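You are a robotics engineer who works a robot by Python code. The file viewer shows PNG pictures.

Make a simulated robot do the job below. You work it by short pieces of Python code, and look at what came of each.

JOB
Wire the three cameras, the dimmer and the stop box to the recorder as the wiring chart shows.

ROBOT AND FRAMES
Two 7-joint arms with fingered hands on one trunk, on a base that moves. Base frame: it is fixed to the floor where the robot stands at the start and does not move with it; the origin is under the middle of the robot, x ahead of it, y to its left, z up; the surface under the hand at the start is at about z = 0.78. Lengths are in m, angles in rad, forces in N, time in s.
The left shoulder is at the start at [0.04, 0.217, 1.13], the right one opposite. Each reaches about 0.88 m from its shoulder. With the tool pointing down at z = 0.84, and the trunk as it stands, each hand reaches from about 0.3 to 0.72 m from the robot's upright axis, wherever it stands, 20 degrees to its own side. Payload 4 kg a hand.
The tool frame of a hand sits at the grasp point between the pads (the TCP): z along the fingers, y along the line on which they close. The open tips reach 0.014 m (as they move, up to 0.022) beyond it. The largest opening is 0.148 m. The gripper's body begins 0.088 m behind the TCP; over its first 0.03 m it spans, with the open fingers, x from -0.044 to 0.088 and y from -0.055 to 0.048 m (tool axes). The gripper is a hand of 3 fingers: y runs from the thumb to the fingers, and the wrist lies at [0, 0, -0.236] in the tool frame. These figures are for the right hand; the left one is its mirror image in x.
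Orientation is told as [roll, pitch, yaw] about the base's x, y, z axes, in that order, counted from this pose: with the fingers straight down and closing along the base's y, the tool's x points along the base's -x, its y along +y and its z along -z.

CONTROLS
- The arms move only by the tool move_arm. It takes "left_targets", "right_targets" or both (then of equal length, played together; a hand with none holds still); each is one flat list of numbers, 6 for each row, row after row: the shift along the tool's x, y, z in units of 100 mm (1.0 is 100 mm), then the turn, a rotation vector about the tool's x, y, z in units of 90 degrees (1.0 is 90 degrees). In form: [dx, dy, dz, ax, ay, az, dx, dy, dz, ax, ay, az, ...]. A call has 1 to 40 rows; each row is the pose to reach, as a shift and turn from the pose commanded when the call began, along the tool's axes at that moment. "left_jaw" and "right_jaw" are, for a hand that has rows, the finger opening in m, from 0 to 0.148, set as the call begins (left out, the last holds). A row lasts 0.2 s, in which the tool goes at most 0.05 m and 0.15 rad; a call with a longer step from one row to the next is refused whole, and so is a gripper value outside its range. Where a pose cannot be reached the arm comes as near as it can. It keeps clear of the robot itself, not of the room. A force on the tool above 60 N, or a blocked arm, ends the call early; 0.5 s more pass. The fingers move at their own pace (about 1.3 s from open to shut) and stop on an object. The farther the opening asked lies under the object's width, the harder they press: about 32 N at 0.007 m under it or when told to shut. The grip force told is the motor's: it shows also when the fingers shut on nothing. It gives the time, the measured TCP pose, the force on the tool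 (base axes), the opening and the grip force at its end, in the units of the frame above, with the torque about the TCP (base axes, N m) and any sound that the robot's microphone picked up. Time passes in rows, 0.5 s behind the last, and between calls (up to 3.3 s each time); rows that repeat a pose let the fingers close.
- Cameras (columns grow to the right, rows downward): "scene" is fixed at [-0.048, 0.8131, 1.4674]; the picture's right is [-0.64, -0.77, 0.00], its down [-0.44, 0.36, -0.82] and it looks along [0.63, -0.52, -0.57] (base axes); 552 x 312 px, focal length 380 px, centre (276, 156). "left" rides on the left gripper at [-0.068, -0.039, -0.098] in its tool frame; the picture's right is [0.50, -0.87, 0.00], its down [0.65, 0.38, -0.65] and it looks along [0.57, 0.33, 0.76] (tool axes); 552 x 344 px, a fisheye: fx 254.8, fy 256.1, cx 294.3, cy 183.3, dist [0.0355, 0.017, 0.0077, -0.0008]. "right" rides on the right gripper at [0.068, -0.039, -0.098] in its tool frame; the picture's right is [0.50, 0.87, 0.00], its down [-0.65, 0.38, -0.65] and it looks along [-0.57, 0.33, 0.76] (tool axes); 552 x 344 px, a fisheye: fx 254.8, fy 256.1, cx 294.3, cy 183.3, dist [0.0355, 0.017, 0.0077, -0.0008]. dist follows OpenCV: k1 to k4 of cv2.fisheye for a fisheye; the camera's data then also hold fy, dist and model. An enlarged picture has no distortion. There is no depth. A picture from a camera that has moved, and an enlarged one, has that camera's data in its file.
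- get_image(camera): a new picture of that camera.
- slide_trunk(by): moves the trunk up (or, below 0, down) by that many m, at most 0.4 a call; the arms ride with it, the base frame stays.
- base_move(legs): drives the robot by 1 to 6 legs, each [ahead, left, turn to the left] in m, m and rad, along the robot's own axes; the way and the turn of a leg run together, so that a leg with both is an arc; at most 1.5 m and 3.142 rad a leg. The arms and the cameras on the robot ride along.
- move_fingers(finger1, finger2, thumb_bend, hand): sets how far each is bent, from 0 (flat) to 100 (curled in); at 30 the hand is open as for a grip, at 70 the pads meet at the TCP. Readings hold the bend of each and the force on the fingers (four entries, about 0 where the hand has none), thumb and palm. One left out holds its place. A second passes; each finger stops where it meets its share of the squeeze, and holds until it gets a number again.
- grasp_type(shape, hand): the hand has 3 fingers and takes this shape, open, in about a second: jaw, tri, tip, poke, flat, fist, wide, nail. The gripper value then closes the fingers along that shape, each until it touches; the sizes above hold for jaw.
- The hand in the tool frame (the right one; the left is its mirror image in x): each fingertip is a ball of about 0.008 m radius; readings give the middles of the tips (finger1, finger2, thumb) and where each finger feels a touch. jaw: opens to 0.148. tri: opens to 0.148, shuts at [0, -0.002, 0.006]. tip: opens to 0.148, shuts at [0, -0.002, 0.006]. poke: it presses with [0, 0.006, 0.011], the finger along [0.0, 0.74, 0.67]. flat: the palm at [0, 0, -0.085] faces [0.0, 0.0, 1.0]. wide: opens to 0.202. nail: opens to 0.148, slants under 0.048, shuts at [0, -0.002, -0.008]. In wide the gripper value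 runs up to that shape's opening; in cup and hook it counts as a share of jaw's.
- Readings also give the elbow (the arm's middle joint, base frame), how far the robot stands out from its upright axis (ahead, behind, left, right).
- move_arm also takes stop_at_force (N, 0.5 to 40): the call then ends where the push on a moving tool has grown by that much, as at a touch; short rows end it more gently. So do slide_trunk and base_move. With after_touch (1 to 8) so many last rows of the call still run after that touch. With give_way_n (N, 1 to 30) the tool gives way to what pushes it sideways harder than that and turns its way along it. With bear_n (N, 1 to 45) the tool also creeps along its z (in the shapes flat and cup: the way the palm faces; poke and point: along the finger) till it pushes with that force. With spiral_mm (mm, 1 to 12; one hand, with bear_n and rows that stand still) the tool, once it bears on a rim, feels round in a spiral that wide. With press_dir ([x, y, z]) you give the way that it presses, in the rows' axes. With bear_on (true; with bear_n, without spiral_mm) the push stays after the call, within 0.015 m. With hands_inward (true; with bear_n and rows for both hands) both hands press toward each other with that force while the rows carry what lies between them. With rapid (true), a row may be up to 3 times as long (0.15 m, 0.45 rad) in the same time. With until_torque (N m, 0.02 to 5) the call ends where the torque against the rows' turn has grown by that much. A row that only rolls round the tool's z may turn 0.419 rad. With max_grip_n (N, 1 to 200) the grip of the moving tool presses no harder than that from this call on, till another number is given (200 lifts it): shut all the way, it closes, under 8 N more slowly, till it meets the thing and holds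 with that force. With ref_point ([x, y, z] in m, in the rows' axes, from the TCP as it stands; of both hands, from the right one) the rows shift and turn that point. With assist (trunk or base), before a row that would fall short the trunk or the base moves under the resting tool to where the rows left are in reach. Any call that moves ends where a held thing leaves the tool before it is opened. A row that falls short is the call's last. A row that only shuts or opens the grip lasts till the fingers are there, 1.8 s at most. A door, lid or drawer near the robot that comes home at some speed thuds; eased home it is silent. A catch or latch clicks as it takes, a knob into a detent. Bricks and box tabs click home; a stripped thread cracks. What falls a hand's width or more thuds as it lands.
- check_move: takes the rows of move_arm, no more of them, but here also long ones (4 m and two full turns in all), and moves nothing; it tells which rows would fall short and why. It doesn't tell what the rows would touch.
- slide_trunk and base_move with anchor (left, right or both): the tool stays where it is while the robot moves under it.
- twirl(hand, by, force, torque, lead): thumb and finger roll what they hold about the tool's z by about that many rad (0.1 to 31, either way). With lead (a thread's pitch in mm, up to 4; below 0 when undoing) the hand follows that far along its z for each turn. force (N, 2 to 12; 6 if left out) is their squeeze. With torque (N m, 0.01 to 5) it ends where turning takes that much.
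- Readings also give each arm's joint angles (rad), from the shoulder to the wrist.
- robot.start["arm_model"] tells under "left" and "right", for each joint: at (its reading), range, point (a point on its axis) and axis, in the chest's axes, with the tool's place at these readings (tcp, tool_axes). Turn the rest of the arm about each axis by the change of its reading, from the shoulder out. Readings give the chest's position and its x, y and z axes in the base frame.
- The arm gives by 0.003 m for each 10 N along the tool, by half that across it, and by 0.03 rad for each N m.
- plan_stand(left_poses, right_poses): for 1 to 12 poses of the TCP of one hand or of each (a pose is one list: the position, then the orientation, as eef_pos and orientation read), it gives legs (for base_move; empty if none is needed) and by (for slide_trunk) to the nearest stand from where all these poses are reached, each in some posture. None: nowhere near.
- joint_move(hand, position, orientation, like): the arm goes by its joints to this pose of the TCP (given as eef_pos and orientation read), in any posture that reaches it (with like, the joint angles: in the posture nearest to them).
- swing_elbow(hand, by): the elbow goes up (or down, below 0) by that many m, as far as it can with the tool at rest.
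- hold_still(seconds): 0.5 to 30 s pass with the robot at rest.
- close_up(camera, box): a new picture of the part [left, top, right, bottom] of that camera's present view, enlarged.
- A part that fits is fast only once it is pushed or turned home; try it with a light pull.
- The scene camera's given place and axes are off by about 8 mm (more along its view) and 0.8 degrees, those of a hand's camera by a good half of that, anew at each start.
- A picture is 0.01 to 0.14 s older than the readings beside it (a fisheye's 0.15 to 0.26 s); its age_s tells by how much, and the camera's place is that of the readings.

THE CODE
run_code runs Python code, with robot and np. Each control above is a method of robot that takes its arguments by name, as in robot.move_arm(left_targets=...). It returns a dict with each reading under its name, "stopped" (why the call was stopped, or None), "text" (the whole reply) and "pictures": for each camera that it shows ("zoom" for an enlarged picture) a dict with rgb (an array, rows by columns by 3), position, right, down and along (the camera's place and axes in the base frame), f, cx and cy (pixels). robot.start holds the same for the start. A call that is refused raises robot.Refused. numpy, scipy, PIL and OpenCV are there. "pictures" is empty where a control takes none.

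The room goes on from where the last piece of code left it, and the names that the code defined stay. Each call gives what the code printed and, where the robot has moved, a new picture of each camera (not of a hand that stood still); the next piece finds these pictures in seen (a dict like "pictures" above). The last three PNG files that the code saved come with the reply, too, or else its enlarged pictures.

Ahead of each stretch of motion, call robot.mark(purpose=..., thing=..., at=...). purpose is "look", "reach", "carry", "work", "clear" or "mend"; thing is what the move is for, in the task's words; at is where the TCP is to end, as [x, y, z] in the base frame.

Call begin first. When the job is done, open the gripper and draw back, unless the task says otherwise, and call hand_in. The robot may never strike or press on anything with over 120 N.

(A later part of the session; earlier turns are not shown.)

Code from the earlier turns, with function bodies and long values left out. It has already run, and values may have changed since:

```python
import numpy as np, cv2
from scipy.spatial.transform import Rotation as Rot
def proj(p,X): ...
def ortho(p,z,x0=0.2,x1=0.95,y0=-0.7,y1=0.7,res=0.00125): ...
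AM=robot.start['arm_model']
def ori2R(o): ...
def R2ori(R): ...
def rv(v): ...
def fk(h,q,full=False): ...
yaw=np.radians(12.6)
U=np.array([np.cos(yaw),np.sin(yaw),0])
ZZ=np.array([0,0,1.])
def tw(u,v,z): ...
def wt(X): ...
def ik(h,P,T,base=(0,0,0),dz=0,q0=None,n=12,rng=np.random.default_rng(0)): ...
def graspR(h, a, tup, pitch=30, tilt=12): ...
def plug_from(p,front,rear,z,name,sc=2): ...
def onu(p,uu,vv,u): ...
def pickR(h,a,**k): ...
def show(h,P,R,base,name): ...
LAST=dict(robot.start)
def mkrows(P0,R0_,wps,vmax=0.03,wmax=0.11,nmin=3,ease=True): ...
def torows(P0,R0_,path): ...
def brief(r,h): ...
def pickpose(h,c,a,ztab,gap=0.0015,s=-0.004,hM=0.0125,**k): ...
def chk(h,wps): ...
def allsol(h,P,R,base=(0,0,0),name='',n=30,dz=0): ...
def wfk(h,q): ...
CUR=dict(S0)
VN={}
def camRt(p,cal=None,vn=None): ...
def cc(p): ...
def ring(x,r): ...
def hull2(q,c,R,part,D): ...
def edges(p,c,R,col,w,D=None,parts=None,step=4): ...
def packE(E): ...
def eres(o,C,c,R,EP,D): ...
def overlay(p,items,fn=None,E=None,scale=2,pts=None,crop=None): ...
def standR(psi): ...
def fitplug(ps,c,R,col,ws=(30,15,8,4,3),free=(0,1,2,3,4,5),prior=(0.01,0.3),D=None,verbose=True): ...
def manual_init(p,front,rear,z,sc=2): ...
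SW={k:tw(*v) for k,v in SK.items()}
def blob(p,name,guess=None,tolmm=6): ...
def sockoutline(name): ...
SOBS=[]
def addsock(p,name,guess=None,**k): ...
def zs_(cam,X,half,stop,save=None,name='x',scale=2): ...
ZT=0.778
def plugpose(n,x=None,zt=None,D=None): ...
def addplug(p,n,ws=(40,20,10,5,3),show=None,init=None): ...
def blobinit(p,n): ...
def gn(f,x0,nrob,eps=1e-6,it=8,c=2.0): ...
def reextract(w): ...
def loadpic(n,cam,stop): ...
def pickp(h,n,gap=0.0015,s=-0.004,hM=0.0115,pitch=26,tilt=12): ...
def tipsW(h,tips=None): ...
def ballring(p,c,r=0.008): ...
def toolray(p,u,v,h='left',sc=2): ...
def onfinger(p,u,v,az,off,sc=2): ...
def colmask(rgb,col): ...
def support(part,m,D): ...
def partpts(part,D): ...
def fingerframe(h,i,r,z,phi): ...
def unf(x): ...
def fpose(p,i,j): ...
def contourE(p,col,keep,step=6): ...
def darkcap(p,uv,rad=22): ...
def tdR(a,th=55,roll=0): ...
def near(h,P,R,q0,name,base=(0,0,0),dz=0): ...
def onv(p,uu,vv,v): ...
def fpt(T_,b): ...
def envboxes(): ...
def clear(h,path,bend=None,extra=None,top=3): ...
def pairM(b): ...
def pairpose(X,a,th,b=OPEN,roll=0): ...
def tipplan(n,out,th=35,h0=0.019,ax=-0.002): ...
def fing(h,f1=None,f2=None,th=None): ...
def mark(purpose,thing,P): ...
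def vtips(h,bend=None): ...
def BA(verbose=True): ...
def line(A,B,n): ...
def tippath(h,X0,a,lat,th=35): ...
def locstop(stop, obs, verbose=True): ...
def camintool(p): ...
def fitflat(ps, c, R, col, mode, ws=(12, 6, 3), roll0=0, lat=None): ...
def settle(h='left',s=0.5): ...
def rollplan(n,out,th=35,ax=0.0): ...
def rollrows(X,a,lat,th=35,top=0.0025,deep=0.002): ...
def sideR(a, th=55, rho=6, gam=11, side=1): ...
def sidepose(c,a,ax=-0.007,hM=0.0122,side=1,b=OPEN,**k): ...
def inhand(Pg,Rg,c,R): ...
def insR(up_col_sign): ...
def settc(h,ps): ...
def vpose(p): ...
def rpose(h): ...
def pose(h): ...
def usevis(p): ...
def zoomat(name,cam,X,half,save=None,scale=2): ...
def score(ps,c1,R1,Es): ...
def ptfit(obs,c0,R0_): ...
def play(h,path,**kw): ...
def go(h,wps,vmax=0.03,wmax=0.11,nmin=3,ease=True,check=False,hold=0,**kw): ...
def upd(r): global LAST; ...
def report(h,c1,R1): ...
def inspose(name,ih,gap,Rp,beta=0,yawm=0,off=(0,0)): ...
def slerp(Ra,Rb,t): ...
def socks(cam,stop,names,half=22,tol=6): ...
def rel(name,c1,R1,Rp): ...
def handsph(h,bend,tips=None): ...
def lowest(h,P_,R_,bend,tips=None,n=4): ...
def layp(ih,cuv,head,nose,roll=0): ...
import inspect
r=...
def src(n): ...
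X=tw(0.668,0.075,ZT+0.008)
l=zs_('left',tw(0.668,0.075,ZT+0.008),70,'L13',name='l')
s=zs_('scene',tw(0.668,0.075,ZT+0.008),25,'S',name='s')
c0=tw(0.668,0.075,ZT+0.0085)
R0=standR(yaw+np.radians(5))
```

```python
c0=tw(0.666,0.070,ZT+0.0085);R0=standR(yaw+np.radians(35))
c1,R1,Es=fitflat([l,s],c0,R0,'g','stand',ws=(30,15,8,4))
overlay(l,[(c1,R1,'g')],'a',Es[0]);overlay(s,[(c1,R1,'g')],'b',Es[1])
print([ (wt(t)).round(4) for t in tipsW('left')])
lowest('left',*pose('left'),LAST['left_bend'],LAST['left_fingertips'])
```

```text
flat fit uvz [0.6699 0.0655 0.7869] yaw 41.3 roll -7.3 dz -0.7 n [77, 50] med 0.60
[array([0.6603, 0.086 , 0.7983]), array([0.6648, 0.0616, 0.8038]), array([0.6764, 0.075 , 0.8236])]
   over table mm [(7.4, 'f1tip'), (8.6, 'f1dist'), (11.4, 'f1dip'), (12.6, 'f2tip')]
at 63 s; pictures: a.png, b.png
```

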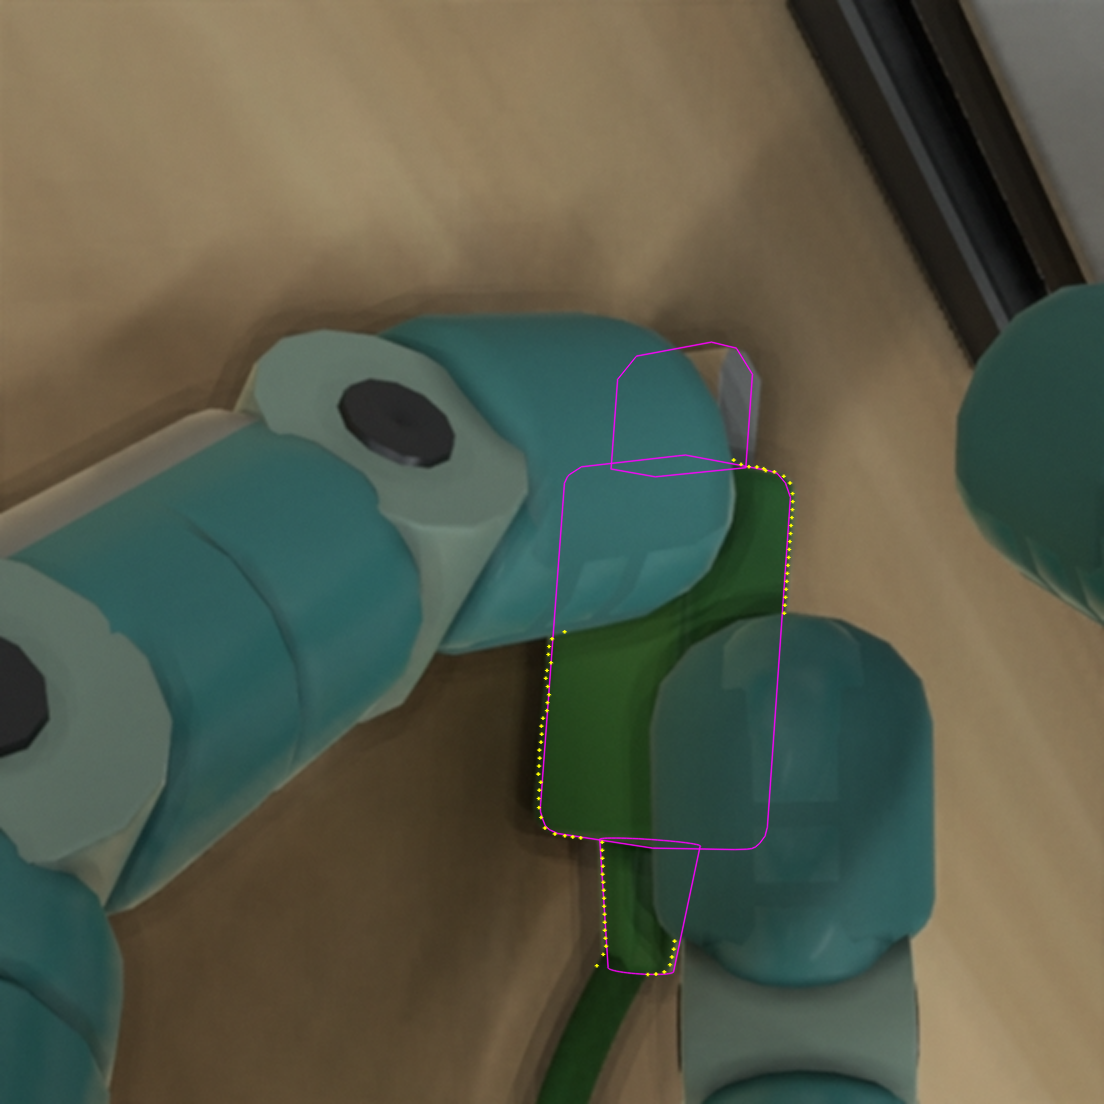

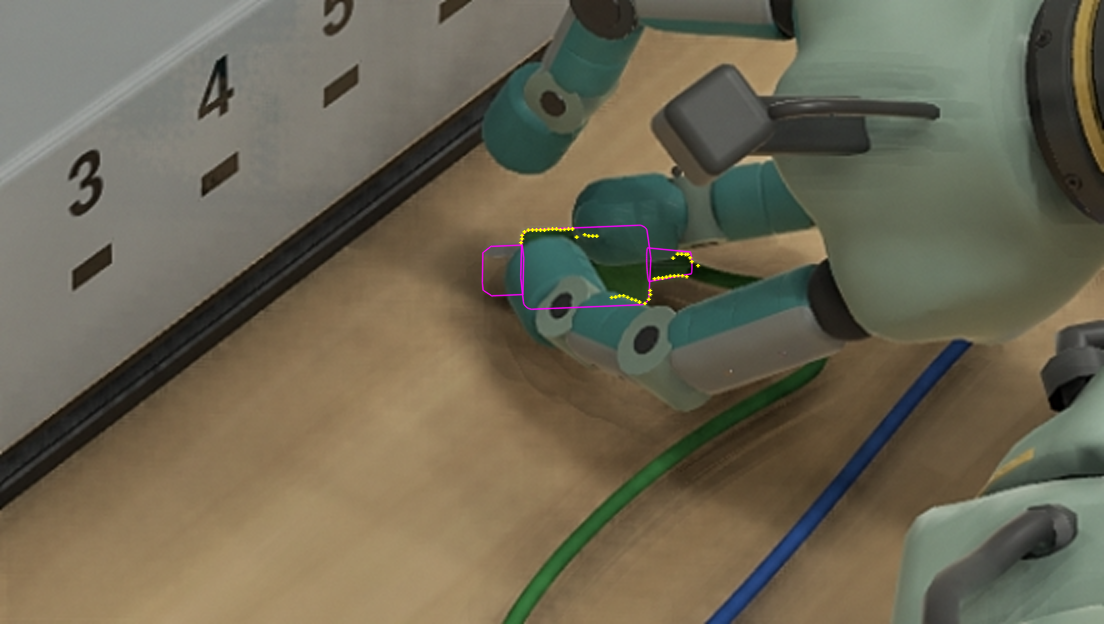

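```python
for b in [63,63.8,65,66,67,68.5,70]: print(b,pairM(b))
print([(n,(c_*1000).round(0),round(r*1000,1)) for n,c_,r in handsph('left',[67,67,68.5])])
cg,Rg_=c1.copy(),R1.copy()
a=Rg_[:,0].copy();a[2]=0;a/=np.linalg.norm(a)
for th in [58,62,66]:
  for gam in [0,10]:
    P_,R_=sidepose(cg,a,ax=-0.009,hM=0.0122,b=63.8,th=th,rho=0,gam=gam)
    print(th,gam,wt(P_).round(4));lowest('left',P_,R_,[63.8,63.8,68.5]);clear('left',[(P_,R_)],[63.8,63.8,68.5])
```

```text
63 (array([0.    , 0.0119, 0.0081]), np.float64(0.020656588544180135))
63.8 (array([0.    , 0.0112, 0.0082]), np.float64(0.01941553648727861))
65 (array([0.    , 0.0101, 0.0083]), np.float64(0.017553958401926317))
66 (array([0.    , 0.0092, 0.0083]), np.float64(0.01600264333079941))
67 (array([0.    , 0.0083, 0.0084]), np.float64(0.0144513282596725))
68.5 (array([0.    , 0.007 , 0.0085]), np.float64(0.012124355652982142))
70 (array([0.    , 0.0057, 0.0082]), np.float64(0.009826057466015746))
[('f1tip', array([-14.,   8.,   8.]), 10.0), ('f1dist', array([-20.,  11.,   1.]), 10.5), ('f1dip', array([-25.,  15.,  -7.]), 9.5), ('f1mid', array([-32.,  18., -22.]), 9.0), ('f1pip', array([-38.,  22., -37.]), 12.0), ('f1prox', array([-36.,  21., -62.]), 11.0), ('f1base', array([-35.,  20., -96.]), 15.0), ('f2tip', array([14.,  8.,  8.]), 10.0), ('f2dist', array([20., 11.,  1.]), 10.5), ('f2dip', array([25., 15., -7.]), 9.5), ('f2mid', array([ 32.,  18., -22.]), 9.0), ('f2pip', array([ 38.,  22., -37.]), 12.0), ('f2prox', array([ 36.,  21., -62.]), 11.0), ('f2base', array([ 35.,  20., -96.]), 15.0), ('thtip', array([  0., -14.,   8.]), 10.0), ('thdist', array([  0., -21.,   1.]), 10.5), ('thdip', array([  0., -28.,  -6.]), 9.5), ('thmid', array([  0., -35., -21.]), 9.0), ('thpip', array([  0., -43., -36.]), 12.0), ('thprox',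 array([  0., -41., -62.]), 11.0), ('thbase', array([  0., -40., -96.]), 15.0), ('body', array([   0.,    0., -115.]), 46.0), ('neck', array([   0.,    0., -160.]), 33.0), ('neck2', array([   0.,    0., -195.]), 40.0), ('wrist', array([   0.,    0., -236.]), 53.0), ('cam', array([ -76.,  -43., -104.]), 20.0)]
58 0 [0.6624 0.0589 0.8047]
   over table mm [(2.2, 'f1tip'), (2.2, 'f2tip'), (3.8, 'f1dist'), (3.8, 'f2dist')]
   clearance mm: [('table', np.float64(2.2), 'f1tip', 0), ('rail', np.float64(22.2), 'f2tip', 0), ('rec', np.float64(34.2), 'f2tip', 0)]
58 10 [0.6623 0.059  0.8047]
   over table mm [(2.2, 'f1tip'), (2.2, 'f2tip'), (3.8, 'f1dist'), (3.8, 'f2dist')]
   clearance mm: [('table', np.float64(2.2), 'f1tip', 0), ('rail', np.float64(24.8), 'thtip', 0), ('rec', np.float64(35.4), 'thtip', 0)]
62 0 [0.6617 0.0583 0.8046]
   over table mm [(2.2, 'f1tip'), (2.2, 'f2tip'), (3.2, 'f1dist'), (3.2, 'f2dist')]
   clearance mm: [('table', np.float64(2.2), 'f1tip', 0), ('rail', np.float64(22.2), 'f2tip', 0), ('rec', np.float64(34.2), 'f2tip', 0)]
62 10 [0.6615 0.0585 0.8046]
   over table mm [(2.2, 'f1tip'), (2.2, 'f2tip'), (3.2, 'f1dist'), (3.2, 'f2dist')]
   clearance mm: [('table', np.float64(2.2), 'f1tip', 0), ('rail', np.float64(24.9), 'f2tip', 0), ('rec', np.float64(36.7), 'thtip', 0)]
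66 0 [0.661  0.0576 0.8044]
   over table mm [(2.2, 'f1tip'), (2.2, 'f2tip'), (2.6, 'f1dist'), (2.6, 'f2dist')]
   clearance mm: [('table', np.float64(2.2), 'f1tip', 0), ('rail', np.float64(22.2), 'f2tip', 0), ('rec', np.float64(34.2), 'f2tip', 0)]
66 10 [0.6607 0.058  0.8044]
   over table mm [(2.2, 'f1tip'), (2.2, 'f2tip'), (2.6, 'f1dist'), (2.6, 'f2dist')]
   clearance mm: [('table', np.float64(2.2), 'f1tip', 0), ('rail', np.float64(24.9), 'f2tip', 0), ('rec', np.float64(36.9), 'f2tip', 0)]
at 63 s; pictures: none, as the robot has not moved
```

```python
TH,GAM,AX,HM,OB=66,14,-0.008,0.0122,63.8
G=sidepose(cg,a,ax=AX,hM=HM,b=OB,th=TH,rho=0,gam=GAM)
P0,R0_=pose('left')
up=(G[0]+ZZ*0.019,G[1])
wps=[(P0+ZZ*0.012,P0 is not None and R0_),up]
path=go('left',wps,check=True)
clear('left',path,[66,67,64])
q0=np.array(LAST['left_joint angles'])
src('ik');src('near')
```

```text
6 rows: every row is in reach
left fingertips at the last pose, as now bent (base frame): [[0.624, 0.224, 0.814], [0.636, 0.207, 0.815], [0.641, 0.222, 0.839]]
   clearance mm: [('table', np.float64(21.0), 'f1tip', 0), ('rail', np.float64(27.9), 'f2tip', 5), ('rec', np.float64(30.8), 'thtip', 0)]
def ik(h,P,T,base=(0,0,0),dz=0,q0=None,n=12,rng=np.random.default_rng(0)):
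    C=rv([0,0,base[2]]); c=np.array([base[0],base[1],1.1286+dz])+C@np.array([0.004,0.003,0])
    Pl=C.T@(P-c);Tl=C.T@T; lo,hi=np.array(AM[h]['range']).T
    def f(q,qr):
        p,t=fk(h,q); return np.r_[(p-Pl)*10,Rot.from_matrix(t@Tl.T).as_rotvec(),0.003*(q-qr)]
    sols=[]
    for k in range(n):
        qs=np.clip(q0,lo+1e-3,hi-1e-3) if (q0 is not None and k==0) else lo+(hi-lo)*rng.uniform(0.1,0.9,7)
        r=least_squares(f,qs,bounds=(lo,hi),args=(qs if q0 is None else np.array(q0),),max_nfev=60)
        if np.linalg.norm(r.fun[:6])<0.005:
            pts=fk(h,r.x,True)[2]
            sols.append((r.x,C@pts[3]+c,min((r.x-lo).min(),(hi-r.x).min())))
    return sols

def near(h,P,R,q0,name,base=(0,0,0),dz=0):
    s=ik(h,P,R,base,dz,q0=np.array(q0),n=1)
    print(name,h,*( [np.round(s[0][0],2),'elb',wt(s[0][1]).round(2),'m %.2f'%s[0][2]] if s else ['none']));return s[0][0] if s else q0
at 63 s; pictures: scene
```

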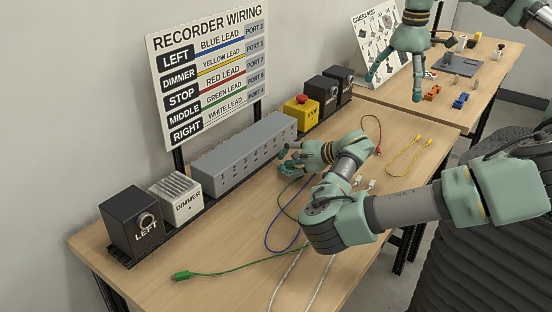

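```python
qg=near('left',*G,q0,'grasp')
# predicted in-hand pose
def pred_ih(th,elev,ax=-0.007,hc=0.0133,b=66):
    a_=np.array([1.,0,0]);R=sideR(a_,th=th,rho=0,gam=elev);X=np.array([ax,0,hc]);P=X-R@pairM(b)[0]
    return inhand(P,R,np.array([0,0,0.0085]),standR(0))
ih=pred_ih(TH,3.5)
Rp=insR(-1)
for beta in [0,4,8]:
    I=inspose(6,ih,-0.0094,Rp,beta);print('beta',beta,wt(I[0]).round(4));lowest('left',*I,[66,66,70]);clear('left',[I],[66,66,70]);qi=near('left',*I,qg,'ins')
print([ (k,np.round(v,2)) for k,v in zip(range(7),AM['left']['range'])])
```

```text
grasp left [ 0.79  0.29 -1.11  1.54  0.45 -2.21 -0.82] elb [0.37 0.22 0.89] m 0.65
beta 0 [0.6943 0.0339 0.8343]
   over table mm [(7.4, 'f2pip'), (11.9, 'f2base'), (11.9, 'f2prox'), (15.7, 'f2mid')]
   clearance mm: [('rec', np.float64(3.8), 'thtip', 0), ('table', np.float64(7.4), 'f2pip', 0), ('rail', np.float64(9.5), 'f2tip', 0)]
ins left [ 1.1   0.24 -1.76  1.31  0.58 -2.26 -1.94] elb [0.41 0.18 0.96] m 0.60
beta 4 [0.6944 0.0339 0.8367]
   over table mm [(13.0, 'f2pip'), (19.2, 'f2prox'), (20.3, 'f2mid'), (21.3, 'f2base')]
   clearance mm: [('rec', np.float64(3.8), 'thtip', 0), ('rail', np.float64(12.0), 'f2tip', 0), ('table', np.float64(13.0), 'f2pip', 0)]
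ins left [ 1.12  0.26 -1.73  1.35  0.64 -2.26 -2.  ] elb [0.42 0.19 0.97] m 0.61
beta 8 [0.6947 0.0339 0.8392]
   over table mm [(18.9, 'f2pip'), (25.1, 'f2mid'), (26.6, 'f2prox'), (27.8, 'f2dip')]
   clearance mm: [('rec', np.float64(3.6), 'thtip', 0), ('rail', np.float64(14.4), 'f2tip', 0), ('table', np.float64(18.9), 'f2pip', 0)]
ins left [ 1.13  0.27 -1.7   1.39  0.69 -2.25 -2.06] elb [0.42 0.19 0.98] m 0.62
[(0, array([-1.15,  2.97])), (1, array([-0.4 ,  2.57])), (2, array([-2.57,  2.57])), (3, array([0.03, 2.51])), (4, array([-2.86,  2.86])), (5, array([-2.86,  2.86])), (6, array([-3.,  3.]))]
at 63 s; pictures: none, as the robot has not moved
```

```python
mark('mend','green lead plug for port 6',G[0])
go('left',wps)
fing('left',OB,OB,70)
for k in('scene','left','right'): CUR[k]=robot.get_image(camera=k)['pictures'][k]
socks('left','L14',[4,5,6,7]);BA(False)
l=zs_('left',cg,70,'L14',name='l');s=zs_('scene',cg,25,'S',name='s')
c1,R1,Es=fitflat([l,s],cg,Rg_,'g','stand',ws=(20,8,4))
overlay(l,[(c1,R1,'g')],'a',Es[0]);overlay(s,[(c1,R1,'g')],'b',Es[1])
```

```text
t 64.6 stopped None | uvz [0.6634 0.0617 0.8237] F(uvz) [ 0.   0.5 -0.3] T [-0.01  0.04 -0.01] w 0.0147 gf 0.0
   q [0.82, 0.314, -1.105, 1.616, 0.525, -2.306, -0.798] elb [0.372 0.225 0.896] bend [66.0, 66.0, 64.0] ff [0.0, 0.0, 0.0, 0.0, 0.0, 0.1] tips [[-0.0136, 0.0078, 0.0059], [0.0138, 0.0072, 0.0047], [0.0008, -0.0194, 0.0062]]
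   > left joints allow a turn about the tool's z of: [2.967, -2.793]
   err mm(uvz) [ 0.3  1.4 -2.9] deg [-0.27 -0.1   0.03] rows 6
t 65.5 stopped None | uvz [0.6633 0.0613 0.8235] F(uvz) [ 0.5 -1.  -0.6] T [ 0.01 -0.   -0.04] w 0.0111 gf 0.1
   q [0.82, 0.314, -1.107, 1.616, 0.524, -2.304, -0.796] elb [0.372 0.225 0.896] bend [63.0, 63.0, 70.0] ff [0.0, 0.0, 0.1, 0.0, 0.0, 0.0] tips [[-0.0172, 0.0105, 0.0067], [0.0178, 0.0098, 0.0062], [-0.0007, -0.0083, 0.0066]]
  s 4 [ -1.7 -37.3]  s 5 [  0.4 -27.9]  s 6 [ -2.2 -45.1]  s 7 None
  flat fit uvz [0.6711 0.0667 0.788 ] yaw 44.9 roll 1.4 dz 0.9 n [85, 61] med 0.74
at 66 s; pictures: scene, left, a.png, b.png
```

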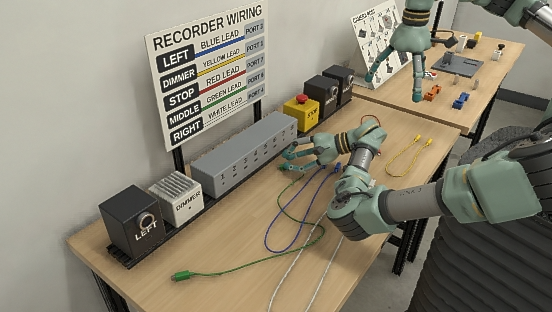

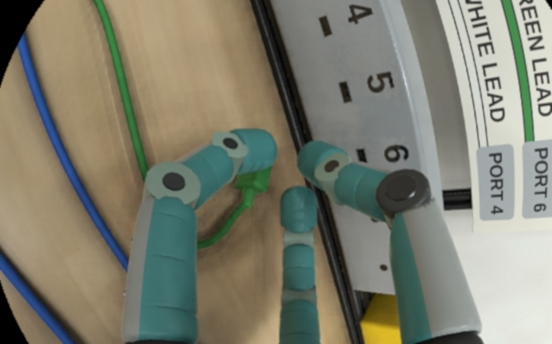

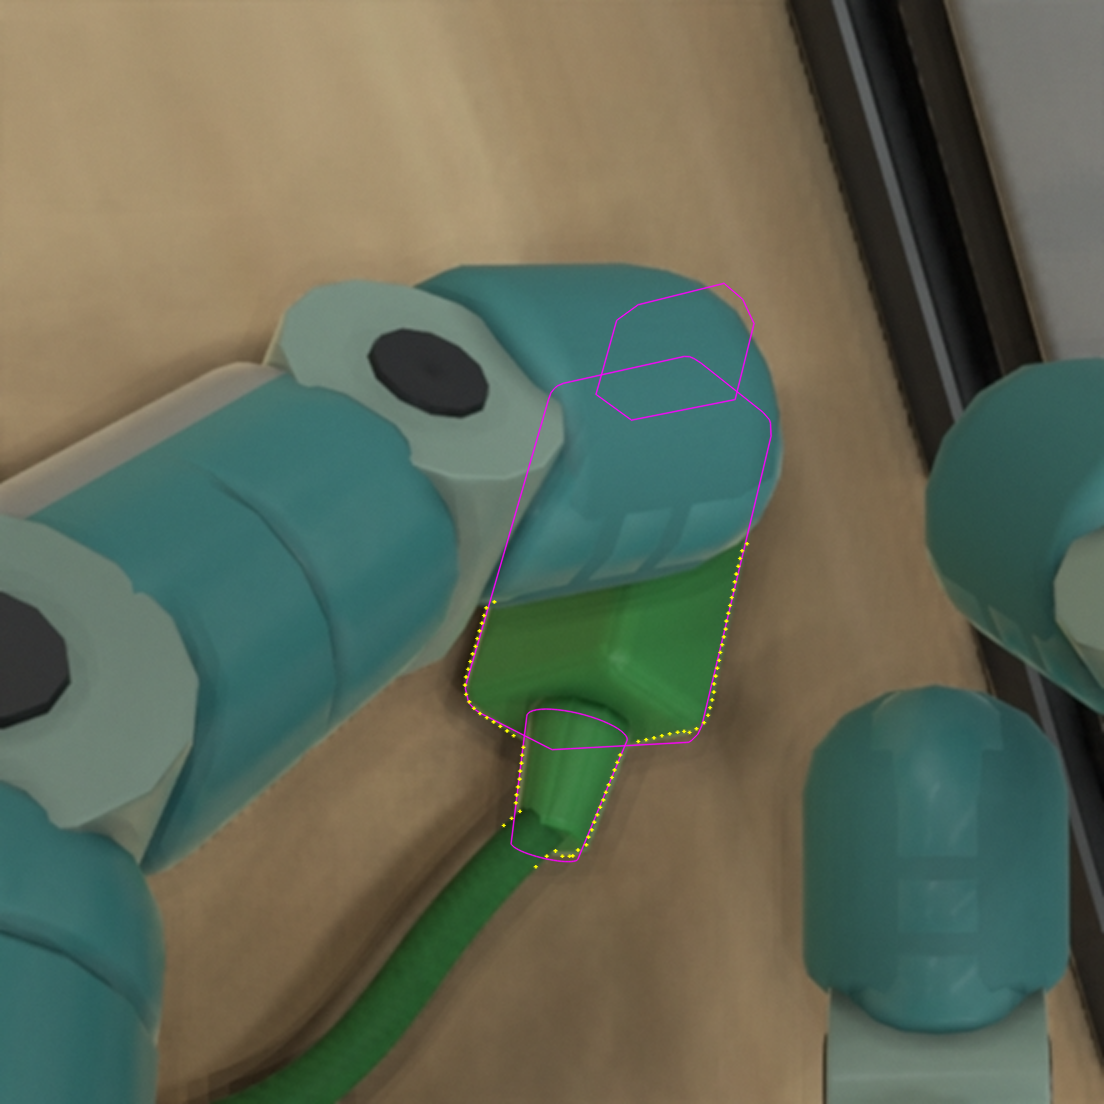

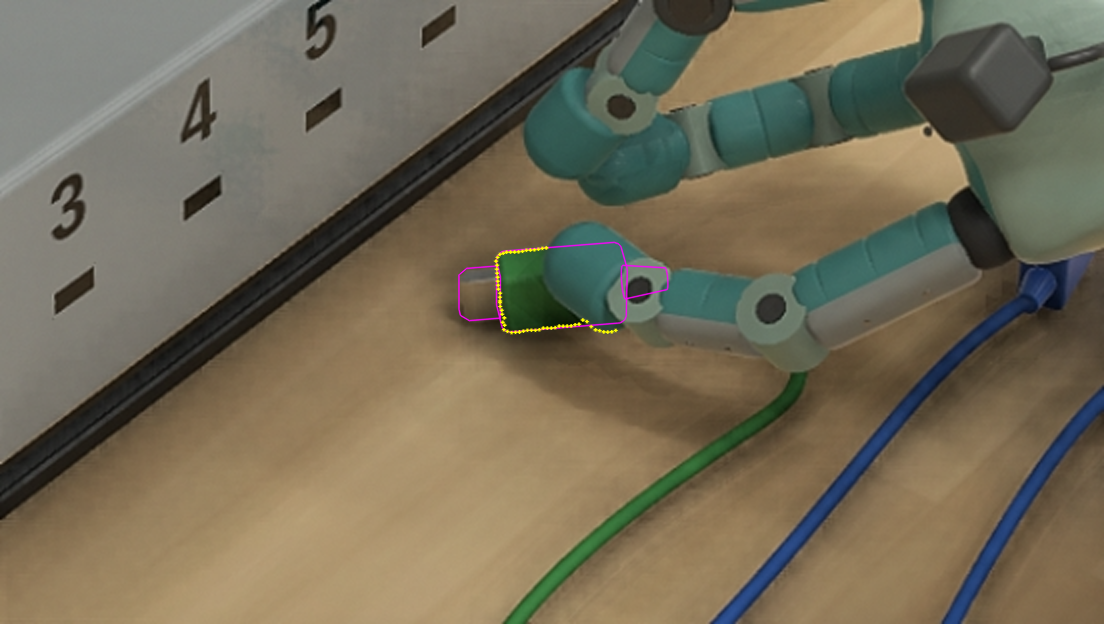

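```python
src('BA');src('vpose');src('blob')
SOBS[:]=[o for o in SOBS if not(o[0].get('stop')=='L14' and o[1]==6)]
BA(False)
for p,k,b in SOBS:
    if p.get('stop') in('L13','L14'): print(p['stop'],k,(b-proj(cc(p),SW[k])[0]).round(1))
print(VN['L13'],VN['L14'])
print('POSE',wt(pose('left')[0]),'read',wt(rpose('left')[0]),'vis',wt(vpose(l)[0]))
```

```text
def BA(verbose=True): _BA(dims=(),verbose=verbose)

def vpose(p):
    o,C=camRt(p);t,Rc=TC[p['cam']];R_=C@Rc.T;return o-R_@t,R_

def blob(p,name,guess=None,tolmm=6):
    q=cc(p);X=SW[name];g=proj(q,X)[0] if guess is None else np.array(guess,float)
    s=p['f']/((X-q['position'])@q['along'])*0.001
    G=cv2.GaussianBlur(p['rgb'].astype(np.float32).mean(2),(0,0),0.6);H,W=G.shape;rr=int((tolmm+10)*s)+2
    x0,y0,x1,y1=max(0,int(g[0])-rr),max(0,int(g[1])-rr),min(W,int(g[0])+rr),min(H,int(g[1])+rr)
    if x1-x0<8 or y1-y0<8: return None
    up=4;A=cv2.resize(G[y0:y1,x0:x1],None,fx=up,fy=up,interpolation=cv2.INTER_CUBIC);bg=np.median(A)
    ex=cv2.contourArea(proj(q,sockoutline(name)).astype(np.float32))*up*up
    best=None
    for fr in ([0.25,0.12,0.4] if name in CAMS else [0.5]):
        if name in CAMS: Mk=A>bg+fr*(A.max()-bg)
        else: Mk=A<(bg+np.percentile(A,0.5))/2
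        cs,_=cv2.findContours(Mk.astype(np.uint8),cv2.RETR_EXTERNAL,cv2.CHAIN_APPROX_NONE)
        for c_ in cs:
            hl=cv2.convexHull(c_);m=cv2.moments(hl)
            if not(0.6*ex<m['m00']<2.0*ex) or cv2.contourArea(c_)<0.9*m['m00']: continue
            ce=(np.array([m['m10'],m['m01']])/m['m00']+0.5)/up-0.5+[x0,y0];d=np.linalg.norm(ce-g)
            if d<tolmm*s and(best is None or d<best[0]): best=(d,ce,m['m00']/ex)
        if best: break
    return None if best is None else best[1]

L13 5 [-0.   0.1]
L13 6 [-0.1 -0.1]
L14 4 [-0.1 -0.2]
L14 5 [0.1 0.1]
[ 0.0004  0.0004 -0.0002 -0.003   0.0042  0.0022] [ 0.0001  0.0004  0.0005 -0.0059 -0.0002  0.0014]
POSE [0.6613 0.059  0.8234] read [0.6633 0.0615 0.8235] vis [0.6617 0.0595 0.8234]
at 66 s; pictures: none, as the robot has not moved
```

```python
usevis(l)
c1,R1,Es=fitflat([l,s],c1,R1,'g','stand',ws=(8,4))
cg,Rg_=c1.copy(),R1.copy();a=Rg_[:,0].copy();a[2]=0;a/=np.linalg.norm(a)
G=sidepose(cg,a,ax=AX,hM=HM,b=OB,th=TH,rho=0,gam=GAM)
mark('reach','green lead plug for port 6',G[0])
P0,R0_=pose('left')
r=go('left',[(G[0]+ZZ*0.011,G[1]),G],vmax=0.005,stop_at_force=3)
if r['stopped'] is None and max(LAST['left_finger forces'])<0.6:
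    fing('left',70,70);print(LAST['left_touch'])
for k in('scene','left','right'): CUR[k]=robot.get_image(camera=k)['pictures'][k]
l=zs_('left',cg,70,'L15',name='l',save='a');s=zs_('scene',cg,25,'S',name='s',save='b')
```

```text
visual-read tcp mm [-1.6 -2.  -0.1] [ 44.75  99.01 -98.28]
  flat fit uvz [0.6706 0.0671 0.7884] yaw 44.9 roll 3.0 dz 1.1 n [86, 61] med 0.64
t 67.2 stopped None | uvz [0.6643 0.061  0.8056] F(uvz) [-0.3 -0.3 -0.3] T [ 0.01 -0.   -0.02] w 0.0111 gf 0.0
   q [0.806, 0.264, -1.1, 1.506, 0.492, -2.307, -0.752] elb [0.368 0.205 0.891] bend [63.0, 63.0, 70.0] ff [0.0, 0.1, 0.0, 0.0, 0.0, 0.1] tips [[-0.0172, 0.0105, 0.0067], [0.0178, 0.0098, 0.0062], [-0.0007, -0.0083, 0.0066]]
   > left joints allow a turn about the tool's z of: [2.967, -2.793]
   err mm(uvz) [ 0.3 -1.   1.2] deg [-0.21 -0.29  0.02] rows 5
t 68.6 stopped None | uvz [0.6642 0.0614 0.8058] F(uvz) [-0.2 -0.1  0.1] T [0.03 0.01 0.02] w 0.0031 gf 8.6
   q [0.806, 0.264, -1.1, 1.506, 0.492, -2.309, -0.752] elb [0.368 0.205 0.891] bend [66.0, 66.0, 70.0] ff [8.5, 8.6, 0.0, 0.1, 0.1, 0.0] tips [[-0.0107, 0.0069, 0.0079], [0.0116, 0.0067, 0.0078], [0.0001, -0.0067, 0.0048]]
[[-0.0057, 0.0068, 0.0089], [0.0075, 0.0073, 0.008], None]
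at 69 s; pictures: scene, left, a.png, b.png
```

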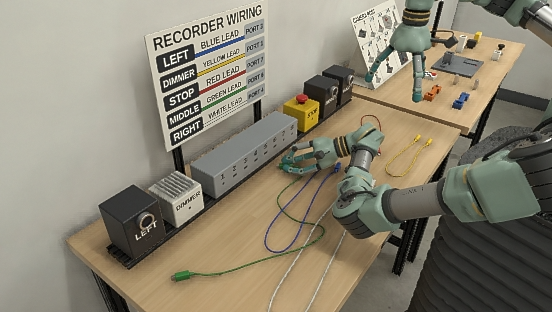

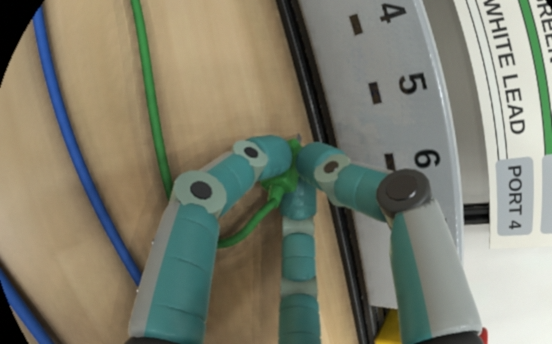

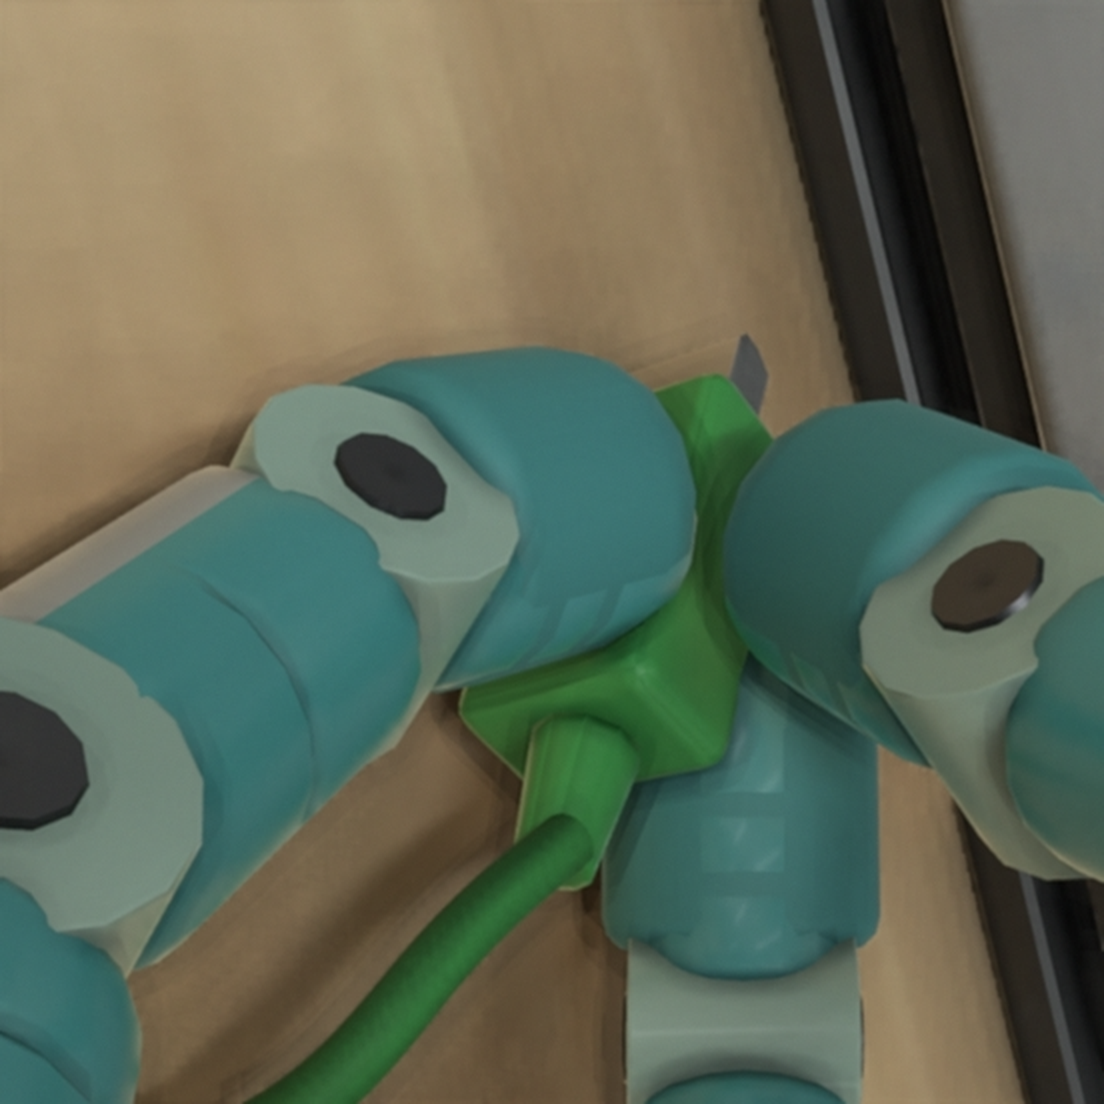

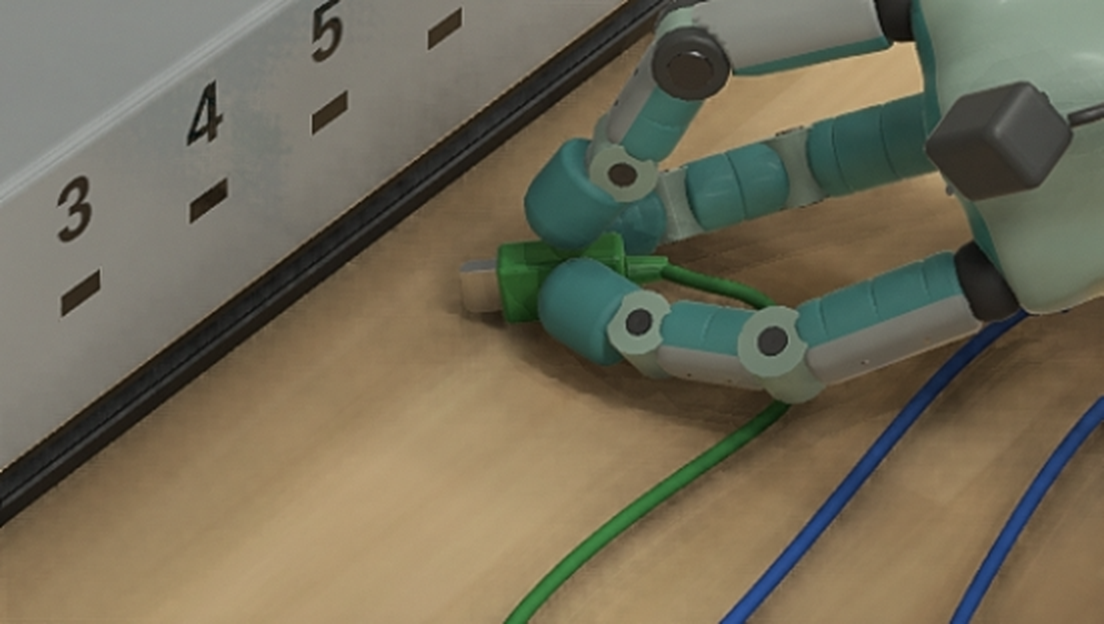

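```python
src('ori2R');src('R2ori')
import types
used=set()
def names(co):
    s_=set(co.co_names)
    for k in co.co_consts:
        if isinstance(k,types.CodeType): s_|=names(k)
    return s_
for n,f in list(globals().items()):
    if isinstance(f,types.FunctionType) and f.__globals__ is globals():
        for m in names(f.__code__):
            if m in globals() and not callable(globals()[m]) and not isinstance(globals()[m],types.ModuleType): used.add(m)
print(sorted(used))
```

```text
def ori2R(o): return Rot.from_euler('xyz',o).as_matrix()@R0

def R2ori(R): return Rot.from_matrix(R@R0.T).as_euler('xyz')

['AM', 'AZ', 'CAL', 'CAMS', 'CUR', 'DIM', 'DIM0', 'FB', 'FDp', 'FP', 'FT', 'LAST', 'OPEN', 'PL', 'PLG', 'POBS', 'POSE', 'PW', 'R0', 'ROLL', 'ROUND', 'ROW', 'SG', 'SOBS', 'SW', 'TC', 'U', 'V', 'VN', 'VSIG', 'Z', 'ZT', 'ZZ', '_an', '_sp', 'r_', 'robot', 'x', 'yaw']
at 69 s; pictures: none, as the robot has not moved
```

```python
R0=np.diag([-1.,1,-1])
_R00=R0.copy()
def ori2R(o): return Rot.from_euler('xyz',o).as_matrix()@_R00
def R2ori(R): return Rot.from_matrix(R@_R00.T).as_euler('xyz')
print(np.degrees(Rot.from_matrix(rpose('left')[1].T@pose('left')[1]).as_rotvec()))
def snap(cams=('scene','left','right')):
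    for k in cams: CUR[k]=robot.get_image(camera=k)['pictures'][k]
snap()
socks('left','L15',[4,5]);BA(False)
l=zs_('left',cg,70,'L15',name='l');s=zs_('scene',cg,25,'S',name='s')
print('POSE',wt(pose('left')[0]),'read',wt(rpose('left')[0]),'vis',wt(vpose(l)[0]))
c2,R2,Es=fitplug([l,s],cg,standR(yaw+np.radians(36)),'g',ws=(20,12,8,4,3))
overlay(l,[(c2,R2,'g')],'a',Es[0]);overlay(s,[(c2,R2,'g')],'b',Es[1])
print(wt(c2),np.degrees(np.arctan2(R2[1,0],R2[0,0])-yaw),R2.round(3));ih=report('left',c2,R2)
```

```text
[-0.0028  0.6561 -0.1469]
  s 4 [-6.2  8.2]  s 5 [-8.3  0.8]
POSE [0.6624 0.0599 0.8043] read [0.6642 0.0613 0.8058] vis [0.6648 0.0606 0.8043]
  fit n [83, 45] med px 0.59 sd(mm,deg) [0.14 0.1  0.14 0.48 0.29 0.27]
[0.672  0.0675 0.7911] 34.25557279674681 [[ 0.661  0.203  0.723]
 [ 0.726  0.072 -0.684]
 [-0.191  0.977 -0.1  ]]
in hand mm [-1.7  7.2 16.4] axis [-0.058 -0.224  0.973] thick [0.994 0.075 0.077]
touch in plug [array([-7. ,  1.6, -4.6]), array([-8.8,  2.5,  8.5]), None]
at 69 s; pictures: a.png, b.png
```

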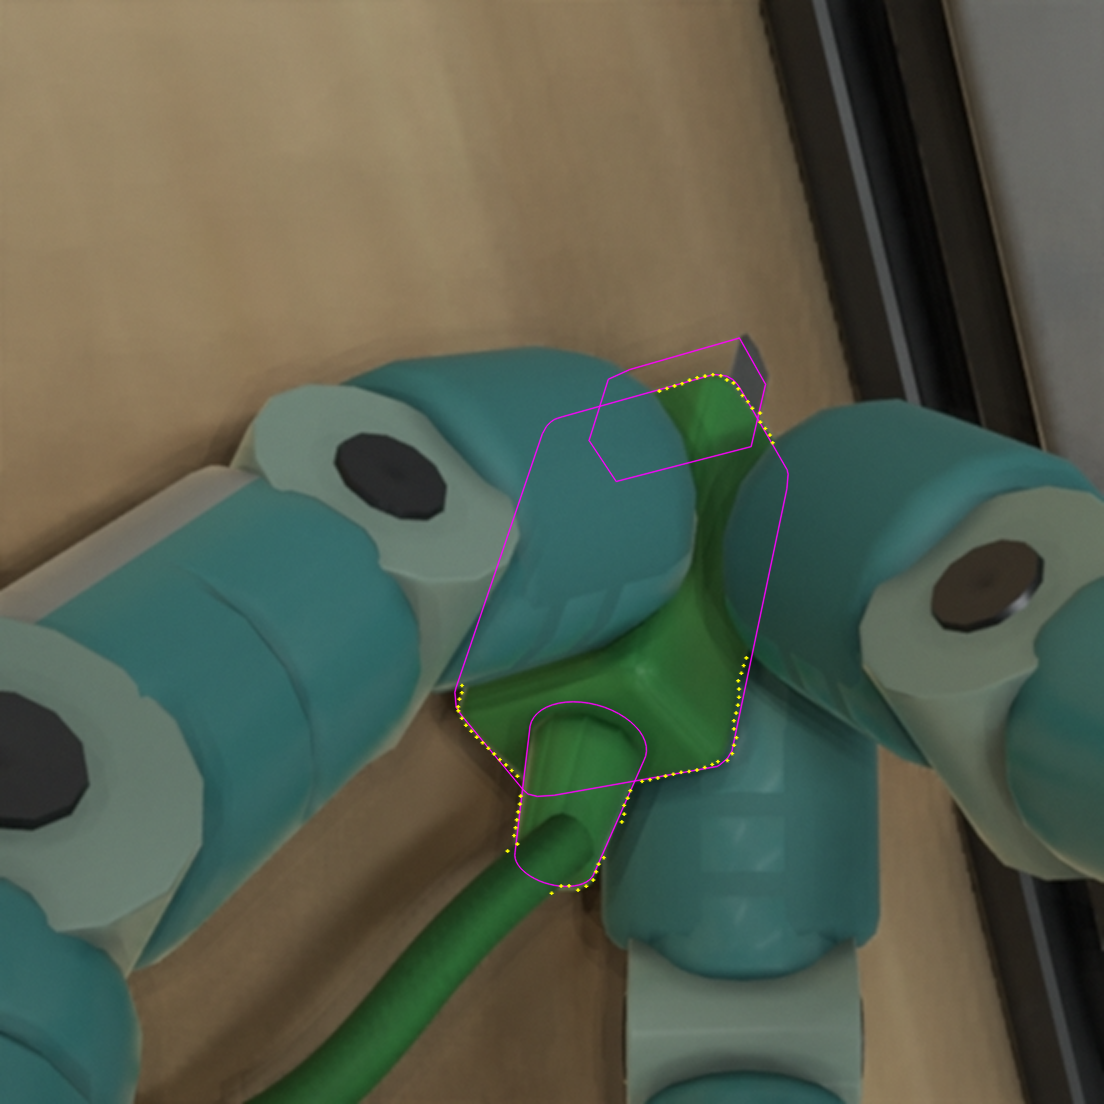

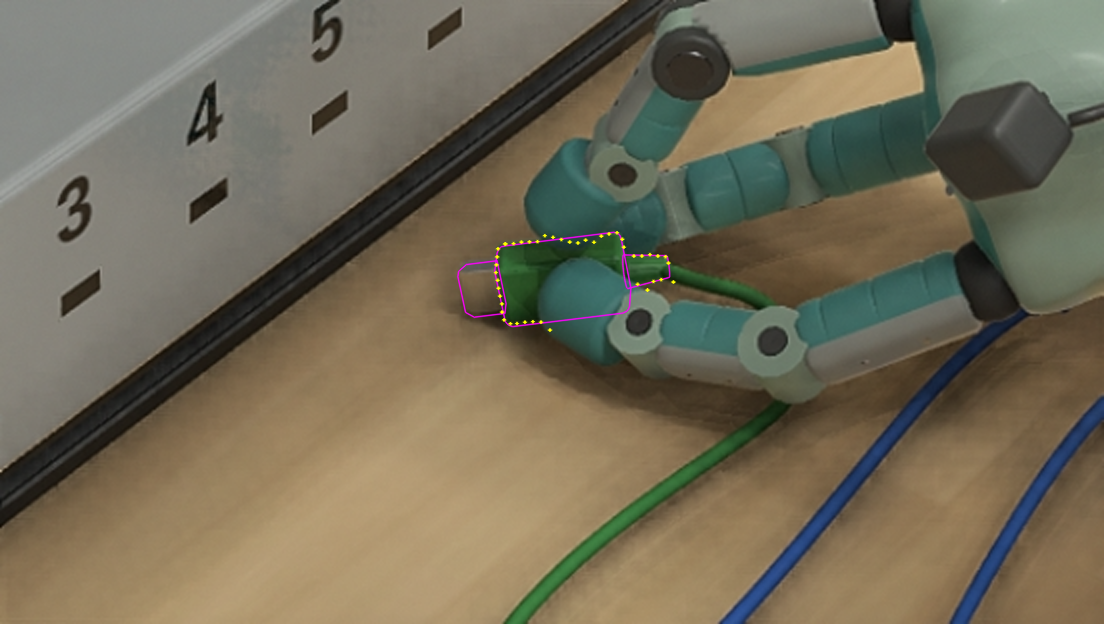

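```python
usevis(l);ih=report('left',c2,R2)
BND=[66,66,70]
def plugbox(n,m=0.004):
    c_,R_=plugpose(n);pts=np.array([wt(c_+R_@np.array([x_,y_,z_])) for x_ in(-0.025,0.0245) for y_ in(-.0085,.0085) for z_ in(-.006,.006)]);return (pts.min(0),pts.max(0))
EX={n:plugbox(n) for n in['b1','b2','w1','w2']}
def plugpath(h,ih,wps,**k):
    # waypoints given as plug poses; returns tool path
    return mkrows(*pose(h),[(c_-(R_@ih[1].T)@ih[0],R_@ih[1].T) for c_,R_ in wps],**k)
def slerpR(A,B,t): return A@rv(Rot.from_matrix(A.T@B).as_rotvec()*t)
for beta in [3,5]:
    I=inspose(6,ih,-0.0094,Rp,beta);print('beta',beta,wt(I[0]).round(4));lowest('left',*I,BND);clear('left',[I],BND,EX,5);qi=near('left',*I,LAST['left_joint angles'],'ins')
I=inspose(6,ih,0.006,Rp,4)
P0,R0_=pose('left')
wps=[(P0+ZZ*0.012-U*0.001,slerpR(R0_,I[1],0.06)),((P0+I[0])/2+ZZ*0.016-U*0.004,slerpR(R0_,I[1],0.5)),I]
path=go('left',wps,check=True);clear('left',path,BND,EX,5)
print([round(min((R_@ih[0]+P_+R_@ih[1][:,0]*0.0244)[2]-ZT,1)*1000) for P_,R_ in path])
```

```text
visual-read tcp mm [ 0.6 -0.7 -1.5] [ 0.08  0.04 -0.06]
in hand mm [-2.1  8.1 14.2] axis [-0.048 -0.223  0.974] thick [0.995 0.074 0.066]
touch in plug [array([-4.7,  2.1, -4.1]), array([-6.3,  3. ,  9.1]), None]
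beta 3 [0.6929 0.0396 0.8354]
   over table mm [(9.1, 'f2pip'), (15.3, 'f2prox'), (16.9, 'f2mid'), (17.5, 'f2base')]
   clearance mm: [('rec', np.float64(6.6), 'thtip', 0), ('b1', np.float64(8.0), 'body', 0), ('table', np.float64(9.1), 'f2pip', 0), ('rail', np.float64(9.3), 'f2tip', 0), ('w1', np.float64(14.5), 'wrist', 0)]
ins left [ 1.2   0.38 -1.9   1.54  0.53 -2.08 -1.9 ] elb [0.43 0.23 0.99] m 0.67
beta 5 [0.693  0.0396 0.8367]
   over table mm [(12.0, 'f2pip'), (19.0, 'f2prox'), (19.2, 'f2mid'), (22.3, 'f2base')]
   clearance mm: [('rec', np.float64(6.6), 'thtip', 0), ('rail', np.float64(10.5), 'f2tip', 0), ('table', np.float64(12.0), 'f2pip', 0), ('b1', np.float64(13.1), 'body', 0), ('b2', np.float64(19.6), 'body', 0)]
ins left [ 1.2   0.39 -1.88  1.56  0.55 -2.07 -1.93] elb [0.43 0.24 1.  ] m 0.69
18 rows: every row is in reach
left fingertips at the last pose, as now bent (base frame): [[0.654, 0.205, 0.848], [0.651, 0.203, 0.824], [0.657, 0.191, 0.837]]
   clearance mm: [('b1', np.float64(3.3), 'f2base', 11), ('table', np.float64(7.3), 'f2dist', 0), ('b2', np.float64(13.0), 'f2base', 10), ('w2', np.float64(19.7), 'wrist', 17), ('w1', np.float64(20.1), 'wrist', 17)]
[12, 20, 26, 32, 38, 42, 46, 48, 50, 51, 52, 52, 53, 54, 55, 55, 55, 55]
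at 69 s; pictures: scene
```

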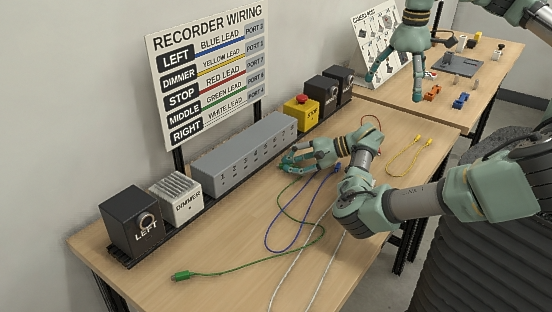

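```python
wps=[(P0+ZZ*0.014-U*0.001,slerpR(R0_,I[1],0.06)),((P0+I[0])/2+ZZ*0.026-U*0.004,slerpR(R0_,I[1],0.5)),I]
path=mkrows(P0,R0_,wps,wmax=0.125);clear('left',path,BND,EX,5)
mark('carry','green lead plug to port 6',I[0])
play('left',path+[path[-1]]*1)
snap()
print(LAST['left_touch'])
X=SW[6]-U*0.02
l=zs_('left',X,70,'L16',name='l',save='a');s=zs_('scene',X,25,'S',name='s',save='b');rr=zs_('right',X,30,'R16',name='r',save='c')
```

```text
clearance mm: [('table', np.float64(8.6), 'f2dist', 0), ('b1', np.float64(11.2), 'body', 15), ('b2', np.float64(13.2), 'body', 15), ('w2', np.float64(19.7), 'wrist', 15), ('w1', np.float64(20.1), 'wrist', 15)]
t 72.5 stopped None | uvz [0.6764 0.0406 0.8358] F(uvz) [ 0.3  0.2 -0.4] T [0.03 0.   0.  ] w 0.0001 gf 9.2
   q [1.208, 0.4, -1.897, 1.639, 0.604, -2.194, -1.848] elb [0.428 0.239 0.994] bend [70.0, 66.0, 69.0] ff [8.7, 8.3, 0.0, 0.0, 1.0, 0.1] tips [[-0.0082, 0.0018, 0.0051], [0.0149, 0.0043, 0.0073], [-0.0004, -0.0092, 0.0062]]
   > left joints allow a turn about the tool's z of: [1.571, -5.411]
   err mm(uvz) [-0.6  0.3 -1.8] deg [ 0.05  0.12 -0.18] rows 17
[[-0.0026, 0.0027, 0.0054], [0.0087, 0.0031, 0.0061], [-0.0013, -0.0016, 0.0076]]
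at 72 s; pictures: scene, left, a.png, b.png, c.png
```

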